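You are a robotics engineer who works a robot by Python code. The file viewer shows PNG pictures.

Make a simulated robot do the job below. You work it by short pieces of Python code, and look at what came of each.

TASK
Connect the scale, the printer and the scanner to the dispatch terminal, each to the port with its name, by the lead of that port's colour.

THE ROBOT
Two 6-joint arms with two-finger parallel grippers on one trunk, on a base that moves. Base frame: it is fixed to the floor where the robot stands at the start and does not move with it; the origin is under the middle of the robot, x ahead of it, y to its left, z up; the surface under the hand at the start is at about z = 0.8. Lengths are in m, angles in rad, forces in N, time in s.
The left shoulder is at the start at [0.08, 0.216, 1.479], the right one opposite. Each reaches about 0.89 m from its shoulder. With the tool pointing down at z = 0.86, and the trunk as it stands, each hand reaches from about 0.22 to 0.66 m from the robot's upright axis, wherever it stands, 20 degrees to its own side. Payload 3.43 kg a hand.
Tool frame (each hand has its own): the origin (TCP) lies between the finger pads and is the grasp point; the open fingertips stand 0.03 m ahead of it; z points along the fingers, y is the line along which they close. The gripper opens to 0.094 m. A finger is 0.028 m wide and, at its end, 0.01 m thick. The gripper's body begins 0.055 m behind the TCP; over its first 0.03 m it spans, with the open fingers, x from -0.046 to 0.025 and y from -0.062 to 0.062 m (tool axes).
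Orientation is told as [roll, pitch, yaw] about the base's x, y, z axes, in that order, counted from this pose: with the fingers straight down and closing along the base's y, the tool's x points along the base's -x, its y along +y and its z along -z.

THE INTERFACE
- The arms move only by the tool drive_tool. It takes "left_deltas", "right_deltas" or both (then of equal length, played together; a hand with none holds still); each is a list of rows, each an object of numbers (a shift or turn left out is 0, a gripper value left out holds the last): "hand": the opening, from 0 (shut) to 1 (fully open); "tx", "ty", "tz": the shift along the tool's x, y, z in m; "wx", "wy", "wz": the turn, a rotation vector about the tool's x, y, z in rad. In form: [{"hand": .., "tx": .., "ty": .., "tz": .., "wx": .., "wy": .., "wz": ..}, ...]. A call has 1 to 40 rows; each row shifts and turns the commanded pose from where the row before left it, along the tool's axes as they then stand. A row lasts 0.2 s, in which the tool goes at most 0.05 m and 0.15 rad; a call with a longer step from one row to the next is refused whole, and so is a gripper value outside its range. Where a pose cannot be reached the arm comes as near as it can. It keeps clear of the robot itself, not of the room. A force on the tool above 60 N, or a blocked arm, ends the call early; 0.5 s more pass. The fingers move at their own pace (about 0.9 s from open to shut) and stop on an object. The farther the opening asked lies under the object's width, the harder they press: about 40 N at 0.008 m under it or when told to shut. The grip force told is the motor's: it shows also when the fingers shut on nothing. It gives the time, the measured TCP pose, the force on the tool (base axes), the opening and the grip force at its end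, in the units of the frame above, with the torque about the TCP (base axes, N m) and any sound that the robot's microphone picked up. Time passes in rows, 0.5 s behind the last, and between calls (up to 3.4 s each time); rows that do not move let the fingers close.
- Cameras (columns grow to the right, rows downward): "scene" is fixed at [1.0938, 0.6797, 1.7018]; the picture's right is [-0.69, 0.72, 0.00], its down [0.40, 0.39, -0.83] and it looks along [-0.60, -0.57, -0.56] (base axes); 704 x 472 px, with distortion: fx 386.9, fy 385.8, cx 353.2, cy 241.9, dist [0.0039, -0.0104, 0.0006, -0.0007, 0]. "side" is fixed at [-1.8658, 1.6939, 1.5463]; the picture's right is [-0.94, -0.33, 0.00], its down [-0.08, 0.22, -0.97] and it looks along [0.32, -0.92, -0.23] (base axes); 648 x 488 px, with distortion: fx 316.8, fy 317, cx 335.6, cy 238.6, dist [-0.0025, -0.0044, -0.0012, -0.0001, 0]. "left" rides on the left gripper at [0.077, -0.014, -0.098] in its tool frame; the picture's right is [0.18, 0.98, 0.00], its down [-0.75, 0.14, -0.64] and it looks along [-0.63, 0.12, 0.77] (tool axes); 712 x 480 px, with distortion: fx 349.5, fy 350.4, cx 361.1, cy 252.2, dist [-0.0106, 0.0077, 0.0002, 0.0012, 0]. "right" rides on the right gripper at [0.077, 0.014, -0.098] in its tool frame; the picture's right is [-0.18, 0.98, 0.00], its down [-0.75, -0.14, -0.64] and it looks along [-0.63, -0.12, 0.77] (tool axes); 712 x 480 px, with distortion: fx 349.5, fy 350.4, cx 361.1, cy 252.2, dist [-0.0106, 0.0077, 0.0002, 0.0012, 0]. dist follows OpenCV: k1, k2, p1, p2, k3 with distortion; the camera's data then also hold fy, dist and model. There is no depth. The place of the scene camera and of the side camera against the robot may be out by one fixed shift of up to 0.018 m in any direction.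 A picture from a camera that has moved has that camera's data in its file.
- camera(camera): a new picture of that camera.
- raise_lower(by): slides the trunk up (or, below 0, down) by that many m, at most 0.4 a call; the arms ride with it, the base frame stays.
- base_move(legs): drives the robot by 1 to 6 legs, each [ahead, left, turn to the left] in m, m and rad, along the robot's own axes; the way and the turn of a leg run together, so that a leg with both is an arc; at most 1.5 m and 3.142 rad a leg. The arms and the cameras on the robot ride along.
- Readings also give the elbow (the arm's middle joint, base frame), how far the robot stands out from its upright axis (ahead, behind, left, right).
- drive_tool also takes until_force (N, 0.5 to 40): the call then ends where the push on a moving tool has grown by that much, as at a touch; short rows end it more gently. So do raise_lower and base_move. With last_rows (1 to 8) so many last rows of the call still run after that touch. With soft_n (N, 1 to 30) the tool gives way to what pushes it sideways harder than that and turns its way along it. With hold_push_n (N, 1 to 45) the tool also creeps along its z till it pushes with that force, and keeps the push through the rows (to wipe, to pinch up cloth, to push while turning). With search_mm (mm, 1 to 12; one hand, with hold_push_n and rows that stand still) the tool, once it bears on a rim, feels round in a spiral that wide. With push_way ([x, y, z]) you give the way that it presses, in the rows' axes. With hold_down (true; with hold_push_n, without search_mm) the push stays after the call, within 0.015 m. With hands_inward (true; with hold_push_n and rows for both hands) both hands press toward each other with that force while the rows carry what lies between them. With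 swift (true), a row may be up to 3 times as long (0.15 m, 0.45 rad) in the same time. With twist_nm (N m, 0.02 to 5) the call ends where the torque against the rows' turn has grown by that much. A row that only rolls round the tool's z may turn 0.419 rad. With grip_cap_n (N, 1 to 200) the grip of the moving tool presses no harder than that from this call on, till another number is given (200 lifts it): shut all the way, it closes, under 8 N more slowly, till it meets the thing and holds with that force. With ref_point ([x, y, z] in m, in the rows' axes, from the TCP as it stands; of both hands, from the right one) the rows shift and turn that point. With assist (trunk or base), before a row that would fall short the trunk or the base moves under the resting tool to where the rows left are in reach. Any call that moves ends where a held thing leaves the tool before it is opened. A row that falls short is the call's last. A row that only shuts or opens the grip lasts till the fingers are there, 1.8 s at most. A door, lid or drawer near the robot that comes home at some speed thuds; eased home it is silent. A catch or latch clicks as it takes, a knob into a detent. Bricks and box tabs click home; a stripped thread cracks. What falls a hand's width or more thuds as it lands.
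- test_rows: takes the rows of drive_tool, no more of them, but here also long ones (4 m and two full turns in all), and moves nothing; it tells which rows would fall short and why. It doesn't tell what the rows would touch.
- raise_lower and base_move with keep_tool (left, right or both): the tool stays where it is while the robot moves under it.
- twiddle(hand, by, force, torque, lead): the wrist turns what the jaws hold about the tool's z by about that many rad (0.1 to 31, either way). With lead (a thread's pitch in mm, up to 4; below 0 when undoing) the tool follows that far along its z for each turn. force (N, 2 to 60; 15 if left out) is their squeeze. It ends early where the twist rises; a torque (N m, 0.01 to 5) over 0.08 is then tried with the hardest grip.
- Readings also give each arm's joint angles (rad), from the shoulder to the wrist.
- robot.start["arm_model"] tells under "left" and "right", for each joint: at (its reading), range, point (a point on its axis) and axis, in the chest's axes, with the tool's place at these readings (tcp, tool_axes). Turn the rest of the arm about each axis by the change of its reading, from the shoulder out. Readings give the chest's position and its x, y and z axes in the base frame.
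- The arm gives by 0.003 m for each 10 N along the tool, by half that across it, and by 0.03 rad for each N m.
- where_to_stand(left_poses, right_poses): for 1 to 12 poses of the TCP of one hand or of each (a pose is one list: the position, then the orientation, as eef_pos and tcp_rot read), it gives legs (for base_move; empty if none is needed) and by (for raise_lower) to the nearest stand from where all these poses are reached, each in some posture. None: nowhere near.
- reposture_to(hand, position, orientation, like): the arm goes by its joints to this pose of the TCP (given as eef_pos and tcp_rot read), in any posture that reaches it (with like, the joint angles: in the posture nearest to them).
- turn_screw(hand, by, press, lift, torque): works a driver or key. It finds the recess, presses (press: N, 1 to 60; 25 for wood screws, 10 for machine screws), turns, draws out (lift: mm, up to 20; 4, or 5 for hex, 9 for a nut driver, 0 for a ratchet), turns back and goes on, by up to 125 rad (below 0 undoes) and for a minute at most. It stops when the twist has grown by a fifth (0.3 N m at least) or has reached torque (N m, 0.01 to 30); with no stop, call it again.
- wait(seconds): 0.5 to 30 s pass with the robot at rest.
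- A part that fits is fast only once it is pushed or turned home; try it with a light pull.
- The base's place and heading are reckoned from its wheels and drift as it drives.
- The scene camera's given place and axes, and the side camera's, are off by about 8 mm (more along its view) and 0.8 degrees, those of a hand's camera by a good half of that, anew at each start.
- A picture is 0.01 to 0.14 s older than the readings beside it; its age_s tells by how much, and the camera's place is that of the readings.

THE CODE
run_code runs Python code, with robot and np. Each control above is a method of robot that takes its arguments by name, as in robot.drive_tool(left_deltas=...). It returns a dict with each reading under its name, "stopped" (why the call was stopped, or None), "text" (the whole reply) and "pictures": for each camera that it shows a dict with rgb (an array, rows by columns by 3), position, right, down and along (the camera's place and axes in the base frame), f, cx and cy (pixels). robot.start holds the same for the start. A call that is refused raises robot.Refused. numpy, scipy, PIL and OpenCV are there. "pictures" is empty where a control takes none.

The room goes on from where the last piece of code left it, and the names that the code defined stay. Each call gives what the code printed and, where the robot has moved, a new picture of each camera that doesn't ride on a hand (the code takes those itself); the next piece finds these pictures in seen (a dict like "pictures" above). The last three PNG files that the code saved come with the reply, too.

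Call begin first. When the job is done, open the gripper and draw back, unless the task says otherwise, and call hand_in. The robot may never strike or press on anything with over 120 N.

Request:
begin()

```text
The code runs in /workdir/runs/start0.
t: 0.0
left_eef_pos: [0.5735, 0.2784, 1.0595]
left_tcp_rot: [0.001, 0.001, 0.001]
left_force: [0.1, 0.4, -0.4]
left_wrist_torque: [0.01, -0.02, -0.04]
left_opening: 0.0941
left_finger_force: 0.1
left_joint angles: [0.126, 0.457, 0.0, 1.534, 0.0, -1.99, -0.126]
left_elbow: [0.2684, 0.2413, 1.1708]
right_eef_pos: [0.5686, -0.1883, 1.0604]
right_tcp_rot: [-0.001, 0.001, 0.0]
right_force: [0.4, -0.5, 0.0]
right_wrist_torque: [0.02, -0.02, -0.04]
right_opening: 0.0939
right_finger_force: 0.0
right_joint angles: [-0.058, 0.435, 0.0, 1.571, 0.0, -2.004, 0.058]
right_elbow: [0.267, -0.2051, 1.166]
trunk travel left (down, up): [-0.81, 0.03]
robot x, y, heading: [-0.0009, 0.0003, 0.0]
stands out: [0.62, 0.332, 0.34, 0.304]
chest position: [-0.0001, 0.0004, 1.4779]
chest axes: [[1.0, 0.0, -0.0003], [0.0, 1.0, 0.0], [0.0003, 0.0, 1.0]]
at 0 s; pictures: scene, side
```

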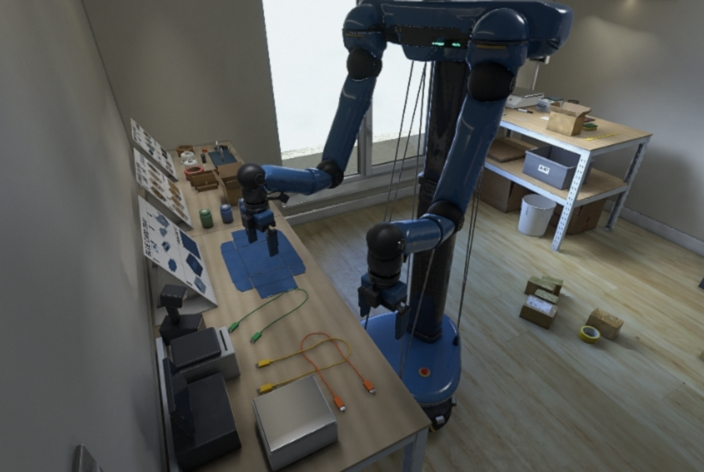

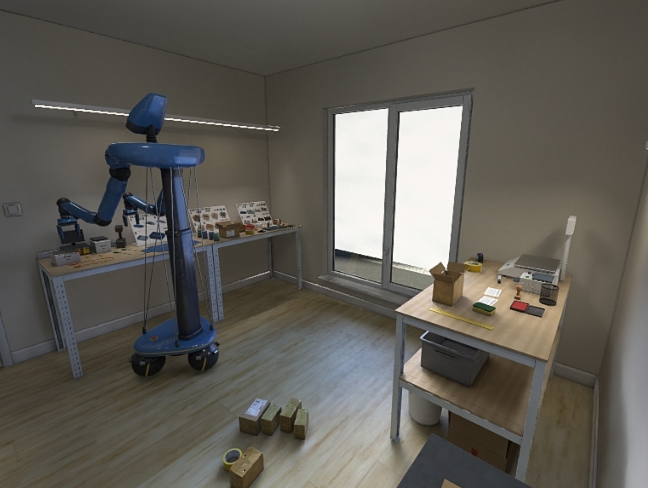

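```python
from PIL import Image
import cv2
def save(p,name,scale=1,crop=None):
    im=Image.fromarray(np.asarray(p['rgb']).astype(np.uint8))
    if crop: im=im.crop(crop)
    if scale!=1: im=im.resize((int(im.width*scale),int(im.height*scale)),Image.LANCZOS)
    im.save(name)
print(robot.start.keys())
print(robot.start['arm_model'])
sc=robot.start['pictures']['scene']
save(sc,'sc.png',4,(130,260,430,472))
L=robot.camera(camera='left'); R=robot.camera(camera='right')
print(L['text'])
print({k:v for k,v in L['pictures']['left'].items() if k!='rgb'})
save(L['pictures']['left'],'l.png',2);save(R['pictures']['right'],'r.png',2)
```

```text
dict_keys(['stopped', 'text', 't', 'left_eef_pos', 'left_tcp_rot', 'left_force', 'left_wrist_torque', 'left_opening', 'left_finger_force', 'left_joint angles', 'left_elbow', 'right_eef_pos', 'right_tcp_rot', 'right_force', 'right_wrist_torque', 'right_opening', 'right_finger_force', 'right_joint angles', 'right_elbow', 'trunk travel left (down, up)', 'robot x, y, heading', 'stands out', 'chest position', 'chest axes', 'pictures', 'arm_model'])
{'left': {'at': [0.12549, 0.45658, 0.0, 1.53397, 0.0, -1.99055, -0.12549], 'range': [[-1.8675, 1.8675], [-1.15192, 2.16421], [0.0, 0.0], [0.03491, 2.56563], [-2.86234, 2.86234], [-2.00713, 2.00713], [-3.00197, 3.00197]], 'point': [[0.0796, 0.2156, 0.1021], [0.0796, 0.2156, 0.0002], [0.1272, 0.2216, -0.0973], [0.2712, 0.2398, -0.3087], [0.3782, 0.2533, -0.3011], [0.5738, 0.278, -0.213], [0.5738, 0.278, -0.283]], 'axis': [[-0.0003, 0.0, 1.0], [0.1252, -0.9921, 0.0], [0.0, 0.0, 0.0], [0.1252, -0.9921, 0.0], [-0.9059, -0.1143, -0.4077], [0.1252, -0.9921, 0.0], [-0.0003, -0.0001, 1.0]], 'slides': [False, False, False, False, False, False, False], 'tcp': [0.5739, 0.278, -0.418], 'tool_axes': [[-1.0, 0.0, -0.0003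], [0.0, 1.0, 0.0001], [0.0003, 0.0001, -1.0]]}, 'right': {'at': [-0.0576, 0.43441, 0.0, 1.56992, 0.0, -2.00434, 0.0576], 'range': [[-1.8675, 1.8675], [-1.15192, 2.16421], [0.0, 0.0], [0.03491, 2.56563], [-2.86234, 2.86234], [-2.00713, 2.00713], [-3.00197, 3.00197]], 'point': [[0.0796, -0.2157, 0.1021], [0.0796, -0.2157, 0.0002], [0.1253, -0.213, -0.0984], [0.2655, -0.2049, -0.3129], [0.3731, -0.1987, -0.3038], [0.5687, -0.1874, -0.213], [0.5687, -0.1874, -0.283]], 'axis': [[0.0003, 0.0, -1.0], [0.0576, -0.9983, 0.0], [0.0, 0.0, 0.0], [0.0576, -0.9983, 0.0], [0.9059, 0.0523, 0.4203], [0.0576, -0.9983, 0.0], [0.0003, 0.0, -1.0]], 'slides': [False, False, False, False, False, False, False], 'tcp': [0.5687, -0.1874, -0.418], 'tool_axes': [[-1.0, 0.0, -0.0003], [0.0, 1.0, 0.0], [0.0003, 0.0, -1.0]]}}
taken
{'position': array([0.4979, 0.2639, 1.1568]), 'right': array([-1.834e-01,  9.830e-01,  6.000e-04]), 'down': array([0.7535, 0.1402, 0.6424]), 'along': array([ 0.6314,  0.1182, -0.7664]), 'f': 349.5, 'cx': 361.1, 'cy': 252.2, 'fy': 350.4, 'dist': array([-0.0106,  0.0077,  0.0002,  0.0012,  0.    ]), 'model': 'radial', 'age_s': 0.031}
at 0 s; pictures: sc.png, l.png, r.png
```

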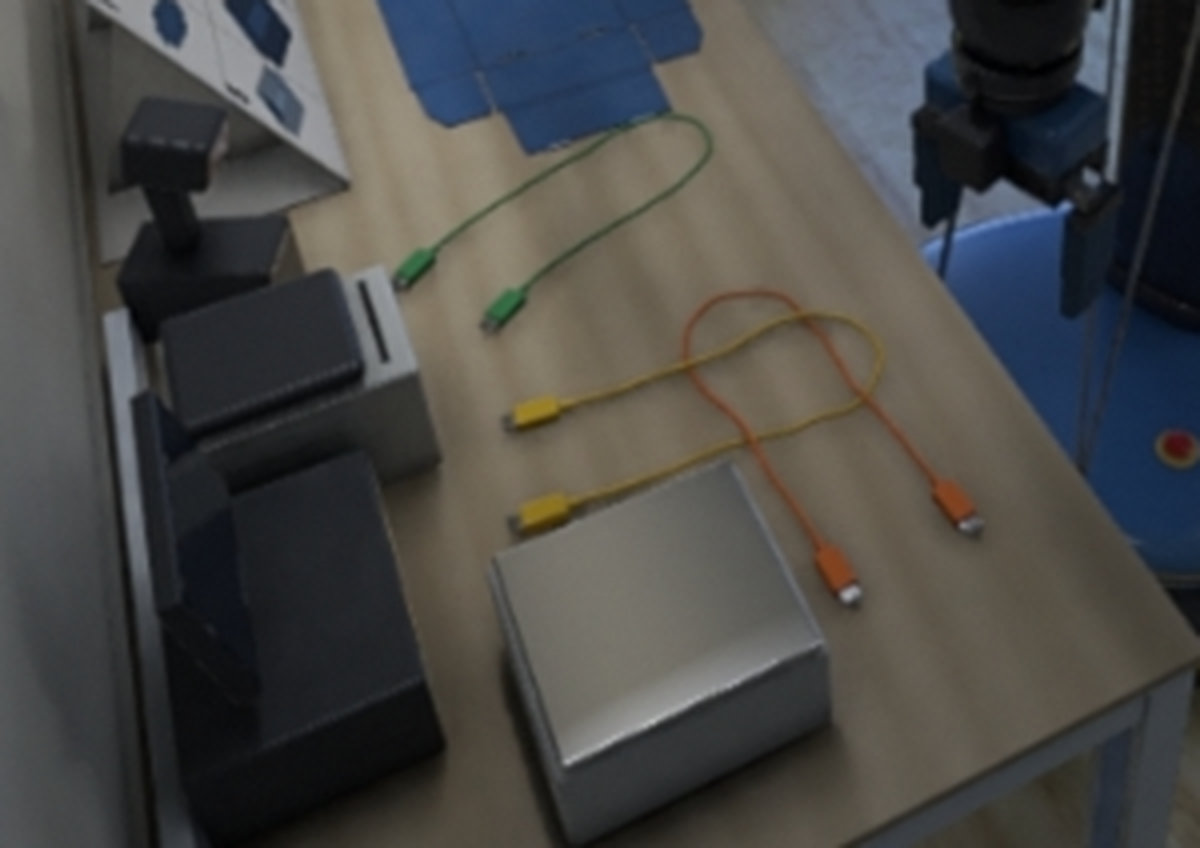

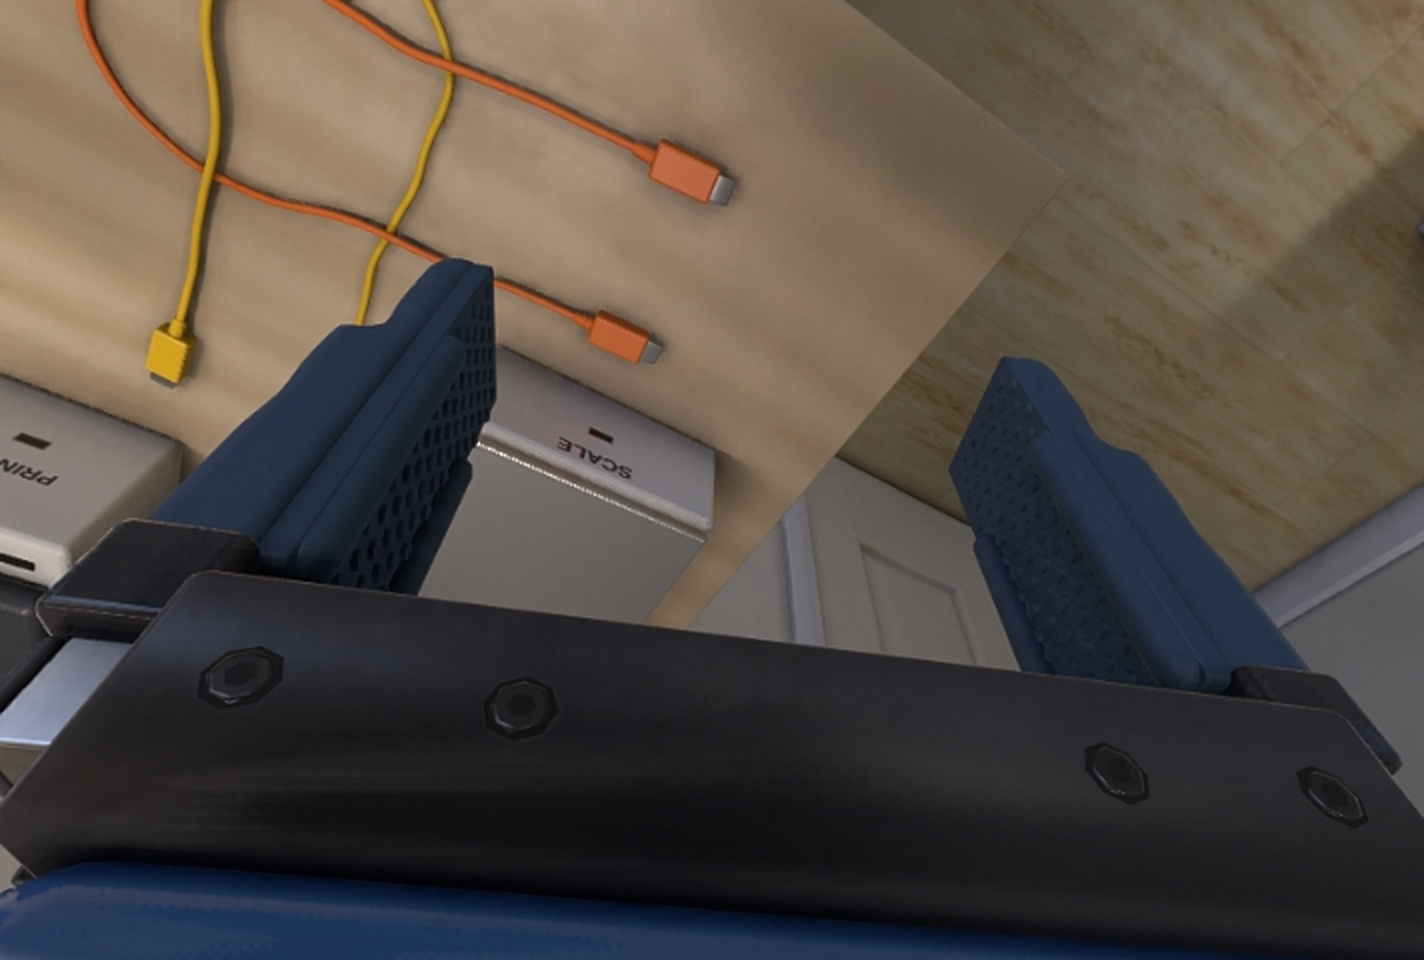

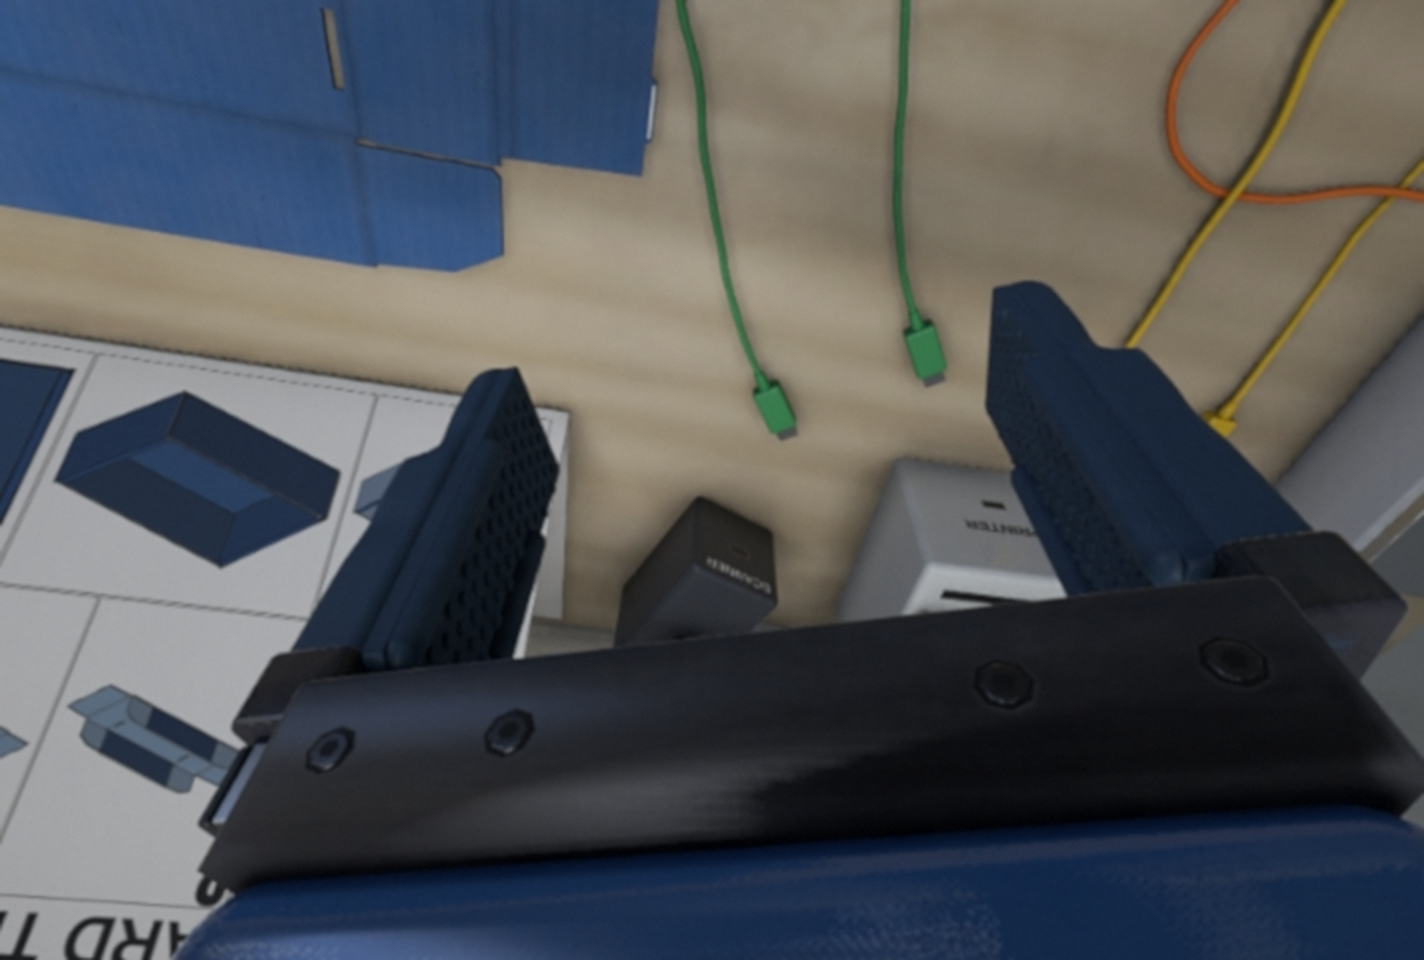

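```python
from scipy.spatial.transform import Rotation as Rot
np.set_printoptions(precision=4,suppress=True,linewidth=150)
R0=np.diag([-1.,1,-1])
def rpy2R(r): return Rot.from_euler('xyz',r).as_matrix()@R0
def R2rpy(R): return Rot.from_matrix(R@R0.T).as_euler('xyz')
def Kof(p): return np.array([[p['f'],0,p['cx']],[0,p.get('fy',p['f']),p['cy']],[0,0,1.]])
def Rc(p):
    M=np.array([p['right'],p['down'],p['along']]).T
    u,s,vt=np.linalg.svd(M); return u@vt
def ray(p,uv):
    x=cv2.undistortPoints(np.array([[uv]],float),Kof(p),np.array(p.get('dist',np.zeros(5)),float))[0,0]
    d=Rc(p)@np.array([x[0],x[1],1]); return np.array(p['position']),d/np.linalg.norm(d)
def onz(p,uv,z):
    o,d=ray(p,uv); return o+d*(z-o[2])/d[2]
def proj(p,X):
    X=np.atleast_2d(X).astype(float); Xc=(X-np.array(p['position']))@Rc(p)
    uv,_=cv2.projectPoints(Xc,np.zeros(3),np.zeros(3),Kof(p),np.array(p.get('dist',np.zeros(5)),float))
    return uv[:,0].squeeze()
def tri(obs):
    A=np.zeros((3,3));b=np.zeros(3);rs=[]
    for p,uv in obs:
        o,d=ray(p,uv);M=np.eye(3)-np.outer(d,d);A+=M;b+=M@o;rs.append((o,M))
    X=np.linalg.solve(A,b); return X,np.array([np.linalg.norm(M@(X-o)) for o,M in rs])
l0=L['pictures']['left']; r0=R['pictures']['right']
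def s2(u,v): return (130+u/4,260+v/4)
print('orange A',tri([(l0,(344,85)),(sc,s2(955,503))]))
print('orange B',tri([(l0,(310,168)),(sc,s2(836,570))]))
print('yellow A',tri([(l0,(85,176)),(sc,s2(537,413))]))
print('green A',tri([(r0,(387,203)),(sc,s2(417,267))]))
print('green B',tri([(r0,(462,175)),(sc,s2(505,307))]))
print('printer port',tri([(r0,(497,252)),(l0,(16,220))]))
print('yellowB',onz(sc,s2(545,512),0.805))
for n,uv in dict(termFR=(440,748),scaleBL=(575,845),scaleFL=(830,725),prFL=(440,462),tabFL=(1195,662),scanF=(305,280)).items(): print(n,onz(sc,s2(*uv),0.8))
for n,uv in dict(scFL=(357,227),tabFL=(532,90),prFL=(90,220)).items(): print(n,onz(l0,uv,0.8))
for n,uv in dict(scanFR=(350,248),scanFL=(386,266),prFR=(448,230),board=(284,205)).items(): print(n,onz(r0,uv,0.8))
save(robot.start['pictures']['side'],'side.png',6,(20,190,200,290))
```

```text
orange A (array([0.5948, 0.2627, 0.7903]), array([0.0024, 0.0024]))
orange B (array([0.6872, 0.2397, 0.7919]), array([0.0007, 0.0007]))
yellow A (array([ 0.7455, -0.0133,  0.7874]), array([0.0043, 0.0043]))
green A (array([ 0.7272, -0.1884,  0.7884]), array([0.0046, 0.0046]))
green B (array([ 0.7038, -0.0988,  0.7932]), array([0.0056, 0.0056]))
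printer port (array([ 0.7791, -0.0661,  0.8436]), array([0.0005, 0.0005]))
yellowB [0.7968 0.0757 0.805 ]
termFR [0.9308 0.1585 0.8   ]
scaleBL [0.909  0.2591 0.8   ]
scaleFL [0.7643 0.3126 0.8   ]
prFL [ 0.8216 -0.0124  0.8   ]
tabFL [0.583  0.4455 0.8   ]
scanF [ 0.8015 -0.2332  0.8   ]
scFL [0.7523 0.3063 0.8   ]
tabFL [0.5623 0.4431 0.8   ]
prFL [ 0.8023 -0.0221  0.8   ]
scanFR [ 0.7756 -0.2424  0.8   ]
scanFL [ 0.816  -0.2002  0.8   ]
prFR [ 0.7696 -0.1145  0.8   ]
board [ 0.6959 -0.3067  0.8   ]
at 0 s; pictures: side.png
```

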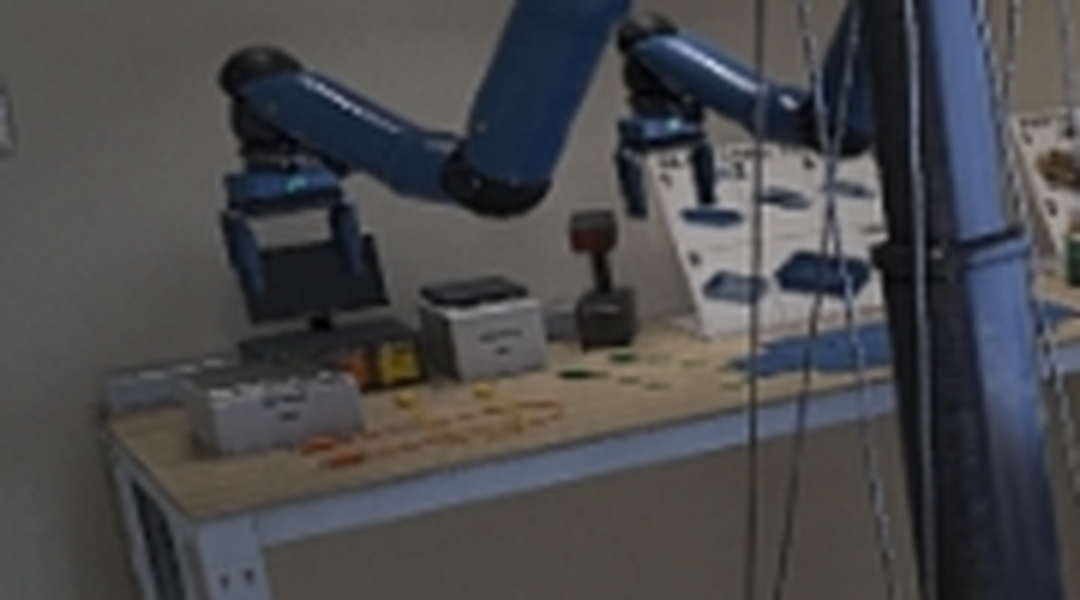

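```python
state={'r':robot.start}
def upd(r):
    state['r']=r; return r
def pose(h,r=None):
    r=r or state['r']
    return np.array(r[h+'_eef_pos']),rpy2R(r[h+'_tcp_rot'])
def mkrows(p0,Ra,p1,Rb,step=0.03,rstep=0.1,hand=None,n=None):
    rv=Rot.from_matrix(Ra.T@Rb).as_rotvec()
    if n is None: n=max(1,int(np.ceil(max(np.linalg.norm(p1-p0)/step,np.linalg.norm(rv)/rstep))))
    rows=[];R=Ra.copy();dR=Rot.from_rotvec(rv/n).as_matrix()
    for i in range(n):
        t=R.T@((p1-p0)/n)
        row=dict(tx=float(t[0]),ty=float(t[1]),tz=float(t[2]),wx=float(rv[0]/n),wy=float(rv[1]/n),wz=float(rv[2]/n))
        if hand is not None: row['hand']=float(hand)
        rows.append(row);R=R@dR
    return rows
def brief(r,h):
    print(h,'pos',np.array(r[h+'_eef_pos']),'rpy',np.degrees(r[h+'_tcp_rot']).round(1),'F',r[h+'_force'],'T',r[h+'_wrist_torque'],'open',r[h+'_opening'],'grip',r[h+'_finger_force'],'stopped',r['stopped'])
    extra=[l for l in r['text'].split('\n') if not any(l.startswith(k) for k in ('t:','left_','right_','trunk travel','robot x','stands out','chest'))]
    if extra: print('   ',extra)
def TR(yaw,tilt,roll=0):
    # yaw (deg) of heading, tilt (deg) fingers forward
    return Rot.from_euler('ZYX',[yaw,-tilt,roll],degrees=True).as_matrix()@R0
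def test(h,p1,Rb,**k):
    p0,Ra=pose(h); r=robot.test_rows(**{h+'_deltas':mkrows(p0,Ra,np.array(p1,float),Rb,**k)}); print(r['text']); return r
def move(h,p1,Rb=None,step=0.03,rstep=0.1,hand=None,quiet=False,**kw):
    p0,Ra=pose(h)
    if Rb is None: Rb=Ra
    rows=mkrows(p0,Ra,np.array(p1,float),Rb,step,rstep,hand)
    for i in range(0,len(rows),40):
        r=upd(robot.drive_tool(**{h+'_deltas':rows[i:i+40]},**kw))
        if r['stopped']: break
    if not quiet or r['stopped']: brief(r,h)
    return r
def cam(c,name=None,scale=2,crop=None,flip=False):
    p=robot.camera(camera=c)['pictures'][c]
    if name:
        im=Image.fromarray(np.asarray(p['rgb']).astype(np.uint8))
        if crop: im=im.crop(crop)
        im=im.resize((int(im.width*scale),int(im.height*scale)),Image.LANCZOS)
        if flip: im=im.rotate(180)
        im.save(name)
    return p
a=onz(l0,(532,90),0.79);b=onz(l0,(423,0),0.79);c=onz(l0,(345,312),0.79)
print(a,b,c,np.degrees(np.arctan2(*(c-a)[1::-1])),np.degrees(np.arctan2(*(a-b)[1::-1])))
test('left',[0.64,0.12,1.0],TR(-20,20))
```

```text
[0.5641 0.4481 0.79  ] [0.5142 0.3209 0.79  ] [0.9271 0.318  0.79  ] -19.719362179529984 68.60146699713094
every row is in reach
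at 0 s; pictures: scene, side
```

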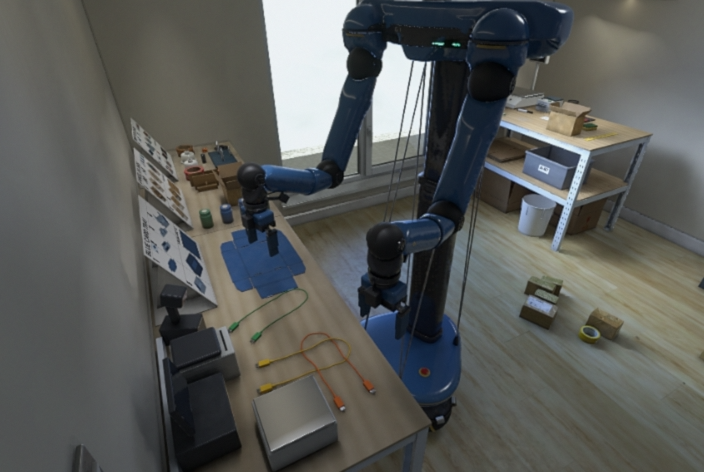

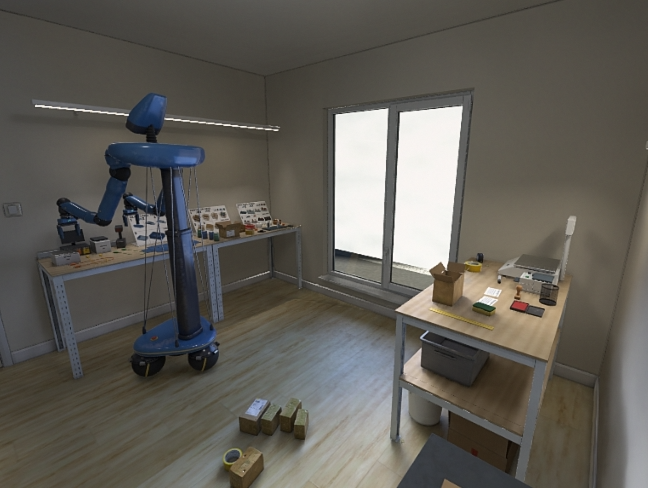

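```python
r=move('left',[0.70,0.12,1.0],TR(-15,20))
l1=cam('left','l.png',2,flip=True)
```

```text
left pos [0.7011 0.1198 1.0005] rpy [ -0.3 -19.8 -14.8] F [0.2, 0.2, -0.4] T [0.01, 0.03, -0.02] open 0.0941 grip 0.0 stopped None
    ["left joints allow a turn about the tool's z of: [2.793, -3.142]"]
at 2 s; pictures: scene, side, l.png
```

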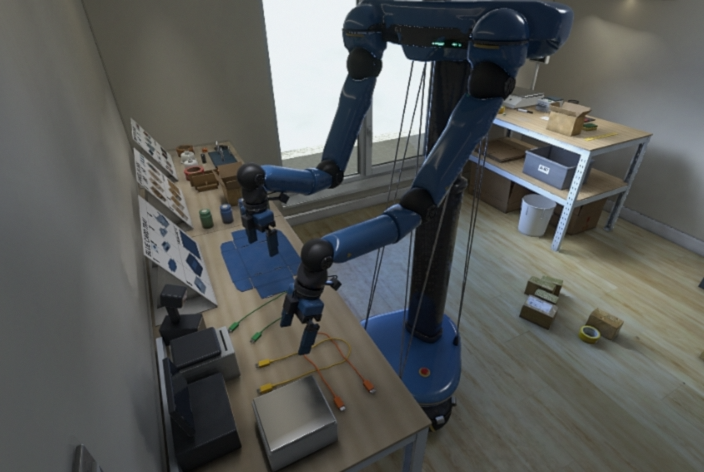

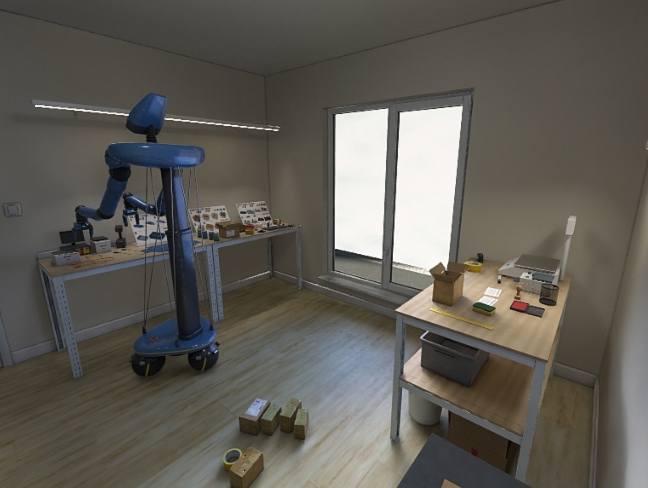

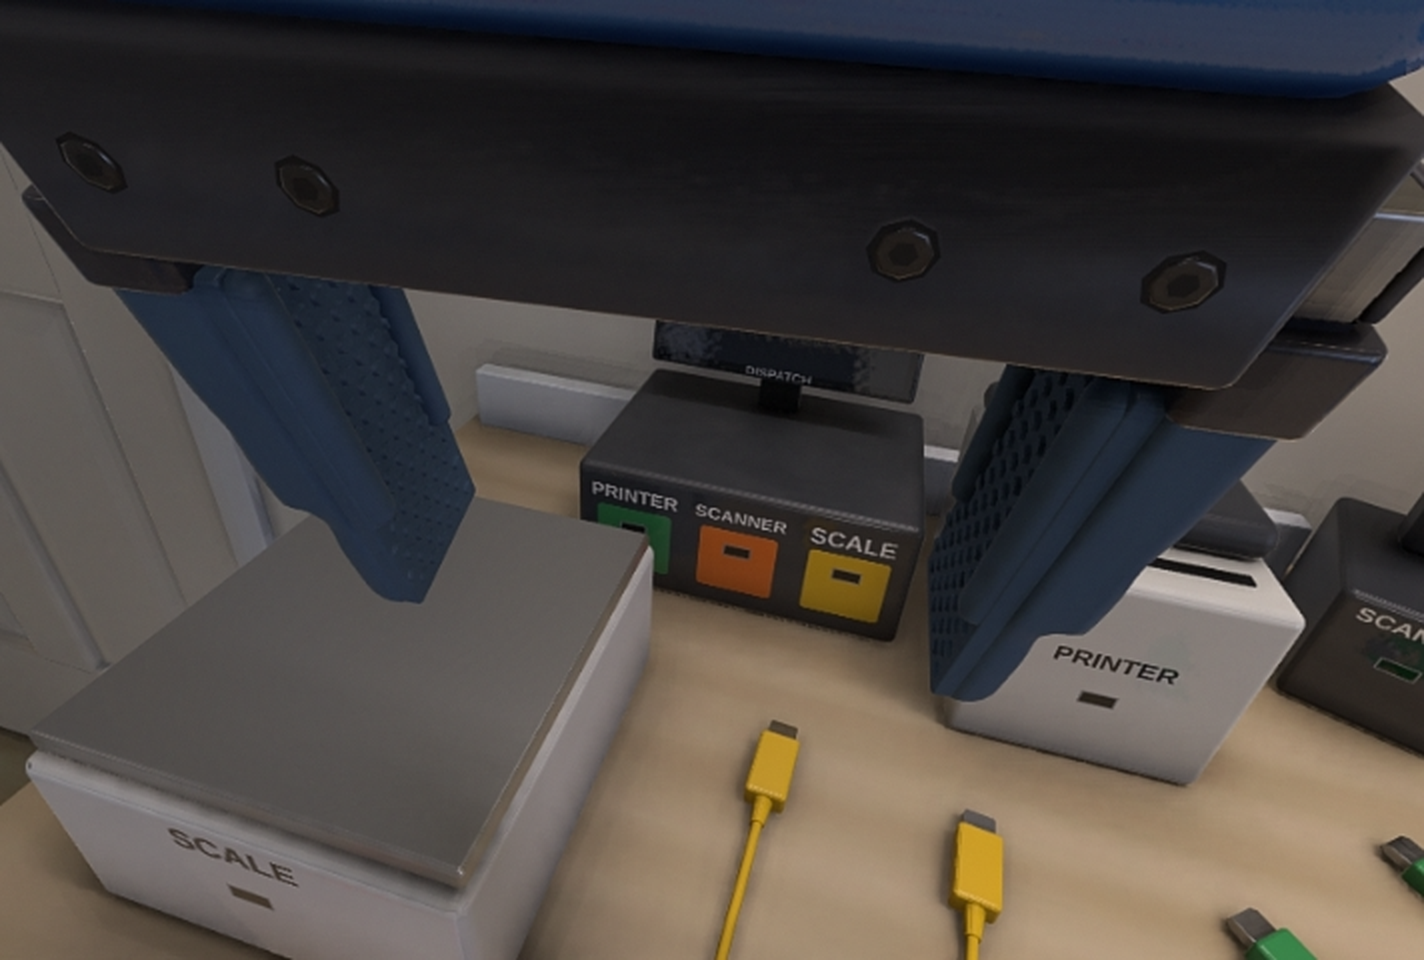

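```python
views={}
def snap(h,key,name=None,**k):
    r=robot.camera(camera=h); p=r['pictures'][h]
    if h+'_eef_pos' in r: p['tcp'],p['R']=pose(h,r)
    else: p['tcp'],p['R']=pose(h)
    p['hand']=h; views[key]=p
    if name: show(p,name,**k)
    return p
def show(p,name,scale=2,crop=None,flip=True,gamma=1.0):
    a=np.asarray(p['rgb']).astype(np.float32)
    if gamma!=1: a=255*(a/255)**gamma
    im=Image.fromarray(a.astype(np.uint8))
    if flip: im=im.rotate(180)
    if crop: im=im.crop(crop)
    im=im.resize((int(im.width*scale),int(im.height*scale)),Image.LANCZOS); im.save(name)
def F(u,v,scale=2,crop=(0,0)):
    # pixel in shown (flipped, scaled) image -> raw pixel
    return (711-((u+0.5)/scale-0.5+crop[0]),479-((v+0.5)/scale-0.5+crop[1]))
snap('left','l1')
l0['tcp'],l0['R']=pose('left',robot.start);l0['hand']='left';views['l0']=l0
r0['tcp'],r0['R']=pose('right',robot.start);r0['hand']='right';views['r0']=r0
r=move('left',[0.72,0.04,0.95],TR(5,25))
snap('left','l2','l2.png')
r=move('left',[0.70,0.10,0.95],TR(-50,15))
snap('left','l3','l3.png')
r=move('left',[0.62,0.22,0.93],TR(-15,15))
snap('left','l4','l4.png')
```

```text
left pos [0.72   0.04   0.9518] rpy [  0.3 -25.4   4.9] F [0.4, 0.1, -0.1] T [-0.01, -0.03, -0.01] open 0.0941 grip 0.1 stopped None
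    ["left joints allow a turn about the tool's z of: [3.491, -2.443]"]
left pos [0.6995 0.1    0.9493] rpy [ -0.3 -15.1 -50.3] F [-1.2, -0.7, 0.2] T [0.02, 0.01, 0.0] open 0.0941 grip 0.0 stopped None
    ["left joints allow a turn about the tool's z of: [2.094, -3.84]"]
left pos [0.619  0.2193 0.9284] rpy [  0.1 -15.1 -14.7] F [0.5, 0.0, -0.5] T [0.0, -0.03, 0.0] open 0.0941 grip 0.0 stopped None
    ["left joints allow a turn about the tool's z of: [2.618, -3.316]"]
at 8 s; pictures: scene, side, l2.png, l3.png, l4.png
```

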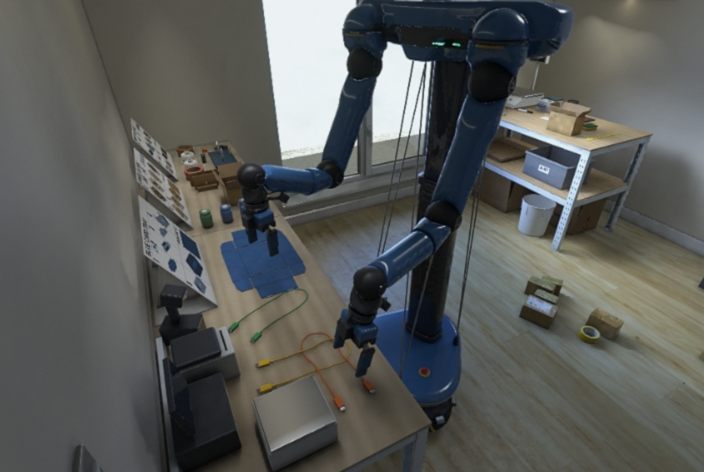

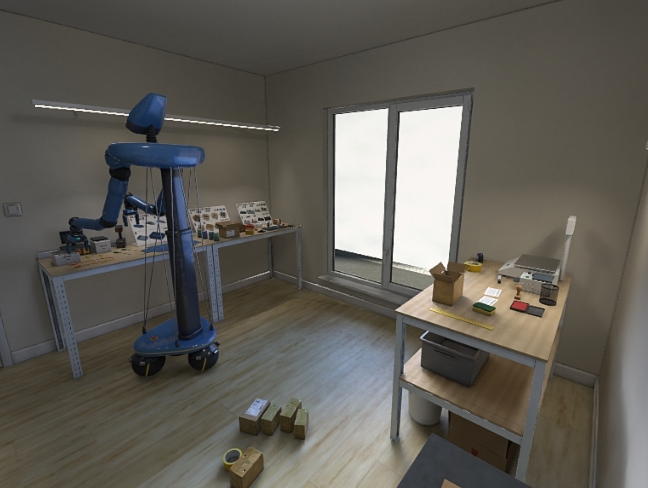

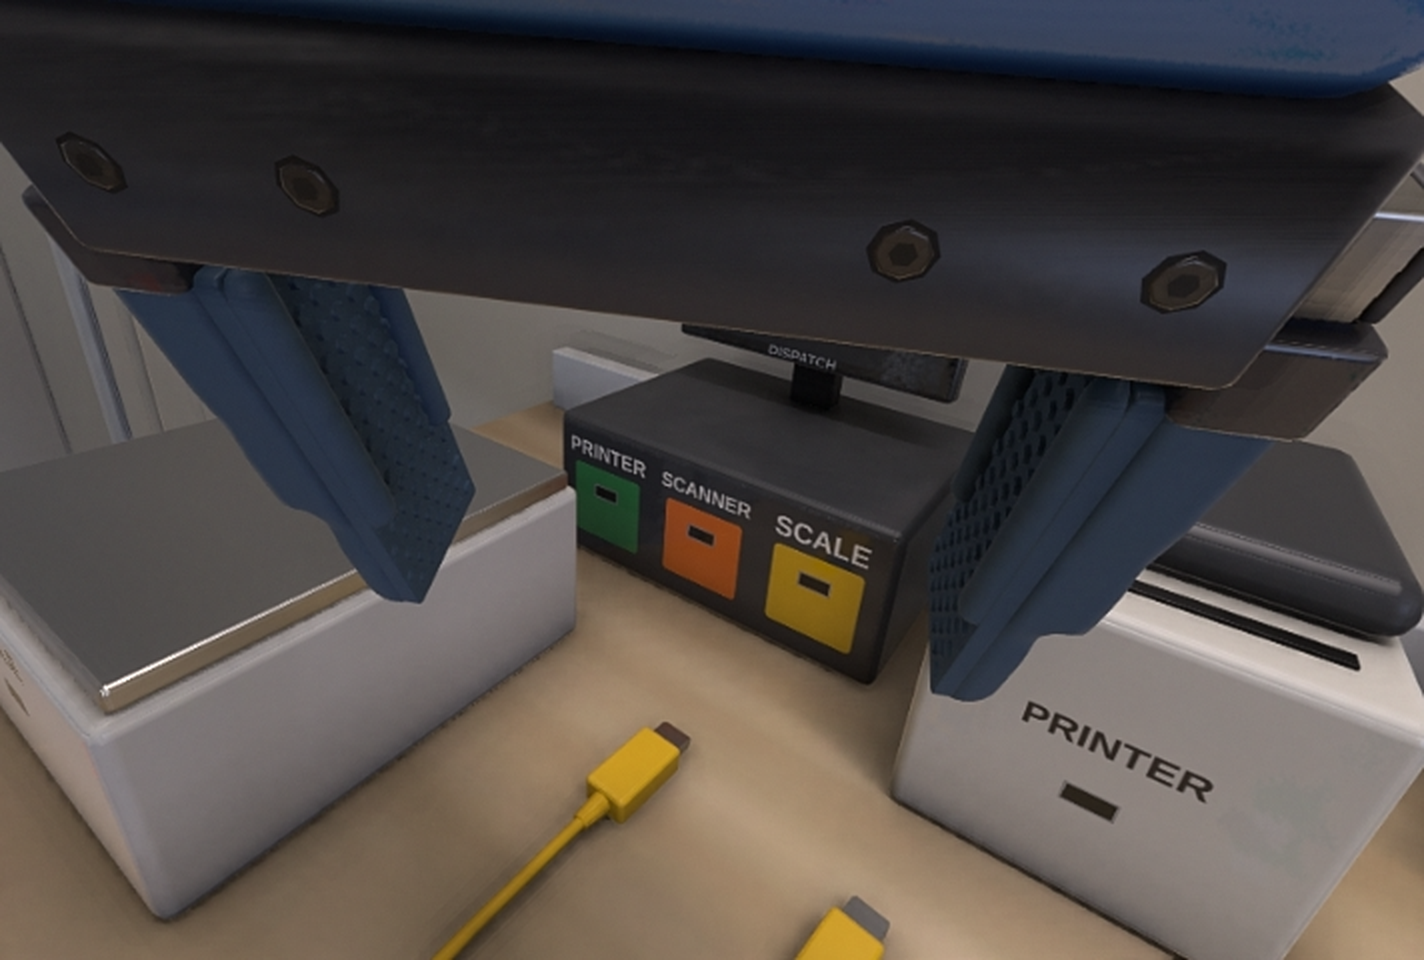

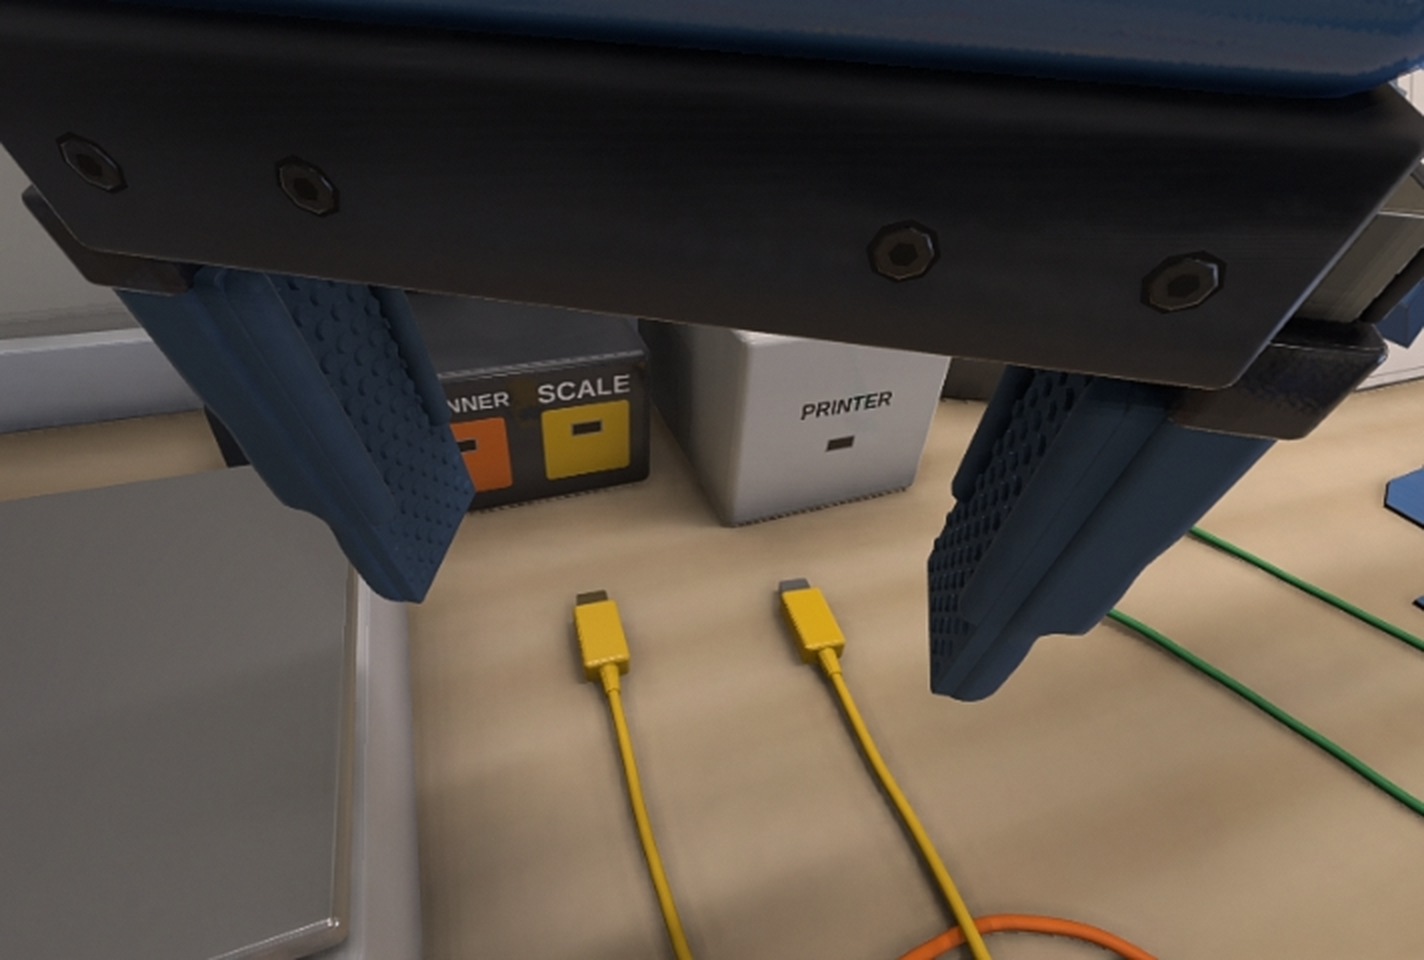

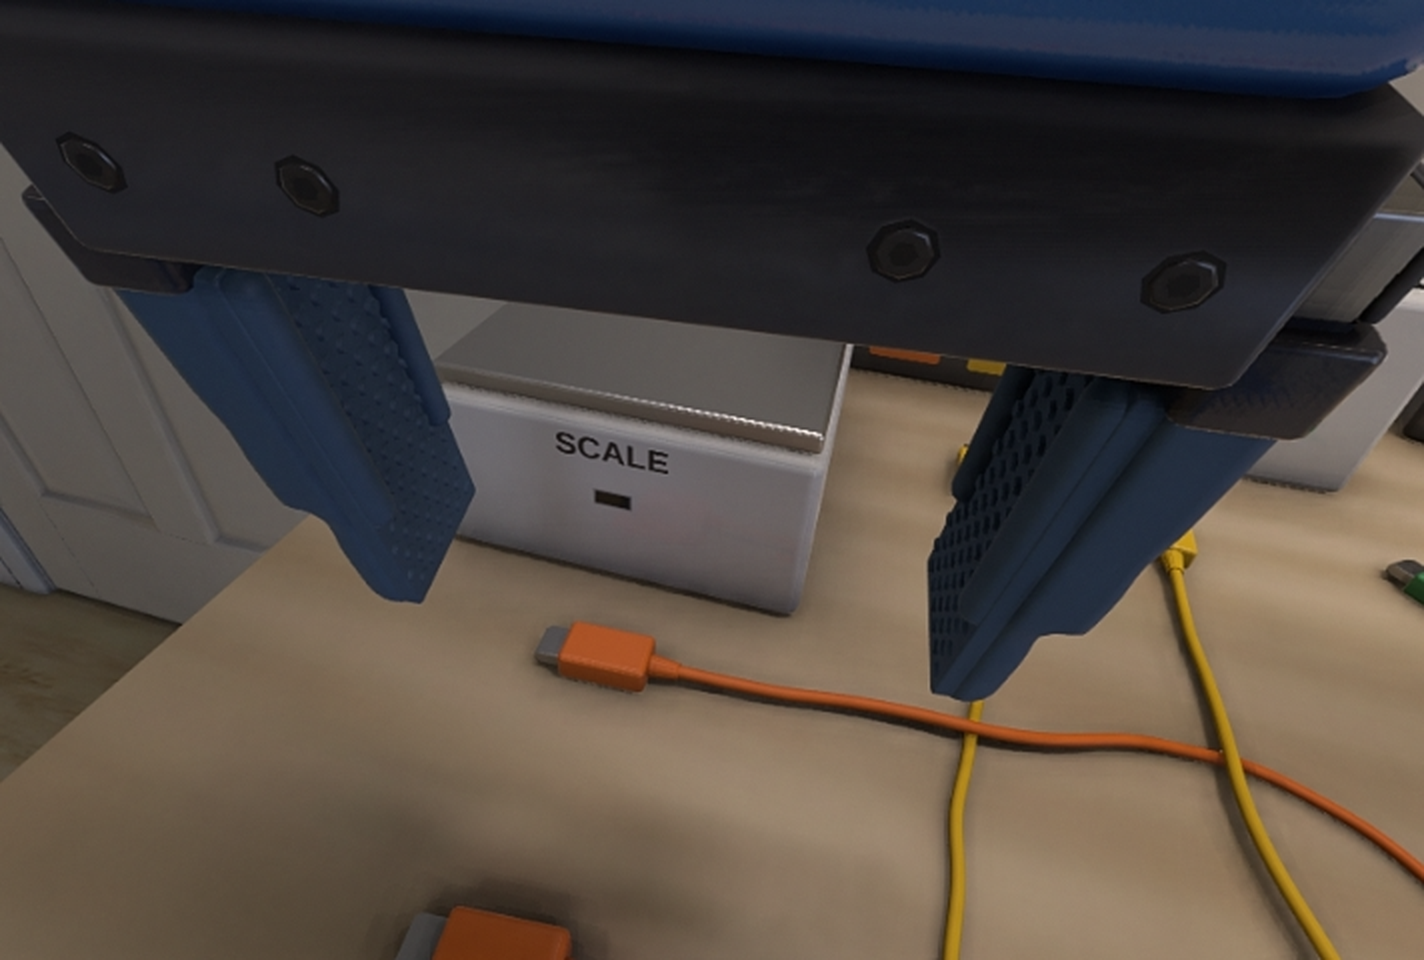

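```python
V=views
def T(**k): return tri([(V[n],F(*uv)) for n,uv in k.items()])
pts=dict(
tG=T(l1=(633,527),l2=(606,494)),
tO=T(l1=(737,552),l2=(700,536)),
tY=T(l1=(846,576),l2=(814,584),l3=(586,428)),
pr=T(l1=(1097,700),l2=(1089,802),l3=(840,443)),
scl=T(l1=(250,897),l4=(612,500)),
scn=tri([(V['l1'],F(1396,670)),(r0,(370,276))]),
sclFRb=T(l2=(165,918),l4=(793,614)),
sclFRt=T(l1=(461,875),l2=(106,692),l3=(335,925),l4=(820,438)),
tFRb=T(l1=(893,640),l2=(870,683),l3=(648,478)),
tFRt=T(l1=(918,527),l2=(905,535),l3=(646,352)),
tFLt=T(l1=(583,463),l2=(566,412)),
prFLb=T(l1=(948,724),l2=(893,797),l3=(732,526)),
prFRb=T(l1=(1188,784),l3=(910,487),l4=(1338,490)),
sclBRt=T(l1=(646,535),l2=(566,472)),
)
for k,v in pts.items(): print(k,v)
print('scale BR bottom',onz(V['l2'],F(576,628),0.795))
print('scale FL bottom',onz(V['l1'],F(108,890),0.795))
print('scale plate FL, BL',onz(V['l1'],F(32,735),pts['sclFRt'][0][2]),onz(V['l4'],F(437,360),pts['sclFRt'][0][2]))
for n,a,b in [('Y1',dict(l1=(780,732),l2=(656,730),l3=(594,603)),dict(l1=(765,792),l2=(603,783),l3=(607,658))),('Y2',dict(l1=(979,828),l3=(800,590)),dict(l1=(976,900),l3=(823,640)))]:
    print(n,T(**a),T(**b))
```

```text
tG (array([0.9043, 0.1273, 0.8345]), array([0.001, 0.001]))
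tO (array([0.8832, 0.0725, 0.8343]), array([0.0008, 0.0008]))
tY (array([0.873 , 0.017 , 0.8296]), array([0.0027, 0.002 , 0.0039]))
pr (array([ 0.791 , -0.0778,  0.8276]), array([0.0019, 0.0023, 0.0039]))
scl (array([0.7153, 0.2396, 0.8423]), array([0.0005, 0.0005]))
scn (array([ 0.7895, -0.2189,  0.8427]), array([0.0005, 0.0005]))
sclFRb (array([0.6941, 0.1716, 0.8009]), array([0.002, 0.002]))
sclFRt (array([0.7011, 0.1739, 0.8767]), array([0.0018, 0.0035, 0.0053, 0.0028]))
tFRb (array([ 0.8646, -0.0147,  0.7902]), array([0.0025, 0.0021, 0.0035]))
tFRt (array([ 0.8696, -0.0151,  0.8636]), array([0.0013, 0.0016, 0.0028]))
tFLt (array([0.9142, 0.154 , 0.87  ]), array([0.0001, 0.0001]))
prFLb (array([ 0.8094, -0.0256,  0.7886]), array([0.0013, 0.0028, 0.0033]))
prFRb (array([ 0.7677, -0.1175,  0.8001]), array([0.0023, 0.004 , 0.0026]))
sclBRt (array([0.8454, 0.1223, 0.8747]), array([0.0004, 0.0004]))
scale BR bottom [0.8468 0.1188 0.795 ]
scale FL bottom [0.7452 0.3107 0.795 ]
scale plate FL, BL [0.7462 0.3047 0.8767] [0.7571 0.3049 0.8767]
Y1 (array([0.7967, 0.0634, 0.8035]), array([0.0024, 0.002 , 0.0031])) (array([0.7708, 0.074 , 0.8012]), array([0.0027, 0.0019, 0.0039]))
Y2 (array([ 0.7568, -0.0179,  0.7925]), array([0.0022, 0.0022])) (array([ 0.7304, -0.0049,  0.7919]), array([0.0032, 0.0032]))
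at 8 s; pictures: none, as the robot has not moved
```

```python
sd=robot.start['pictures']['side']
save(sd,'side.png',4,(30,230,250,400))
save(sc,'sc.png',4,(340,250,500,472))
for n,uv in dict(w1=(148,376),w2=(202,370),leg=(77,376),leg2=(220,320)).items(): print(n,onz(sd,uv,0.0))
print(onz(sc,(440,428),0))
def P(pos,R): return list(map(float,pos))+list(map(float,R2rpy(R)))
th=np.radians(-19.5)
def uv2xy(u,v,z): return np.array([u*np.cos(th)-v*np.sin(th),u*np.sin(th)+v*np.cos(th),z])
r=robot.where_to_stand(left_poses=[P(uv2xy(0.79,0.422,0.865),TR(-19.5,0)),P(uv2xy(0.79,0.307,0.865),TR(-19.5,0)),P(uv2xy(0.57,0.465,0.865),TR(-19.5,0))],right_poses=[P(uv2xy(0.79,0.057,0.865),TR(-35,0)),P(uv2xy(0.74,0.194,0.865),TR(-19.5,0))])
print(r['text'])
```

```text
w1 [0.1471 0.2067 0.    ]
w2 [-0.1833  0.0126  0.    ]
leg [0.6485 0.3886 0.    ]
leg2 [ 0.2227 -0.7005  0.    ]
[0.1042 0.2819 0.    ]
legs: [[0.3, 0.075, 0.0], [0.0, 0.0, -0.262]]
by: -0.1
at 8 s; pictures: scene, side, side.png, sc.png
```

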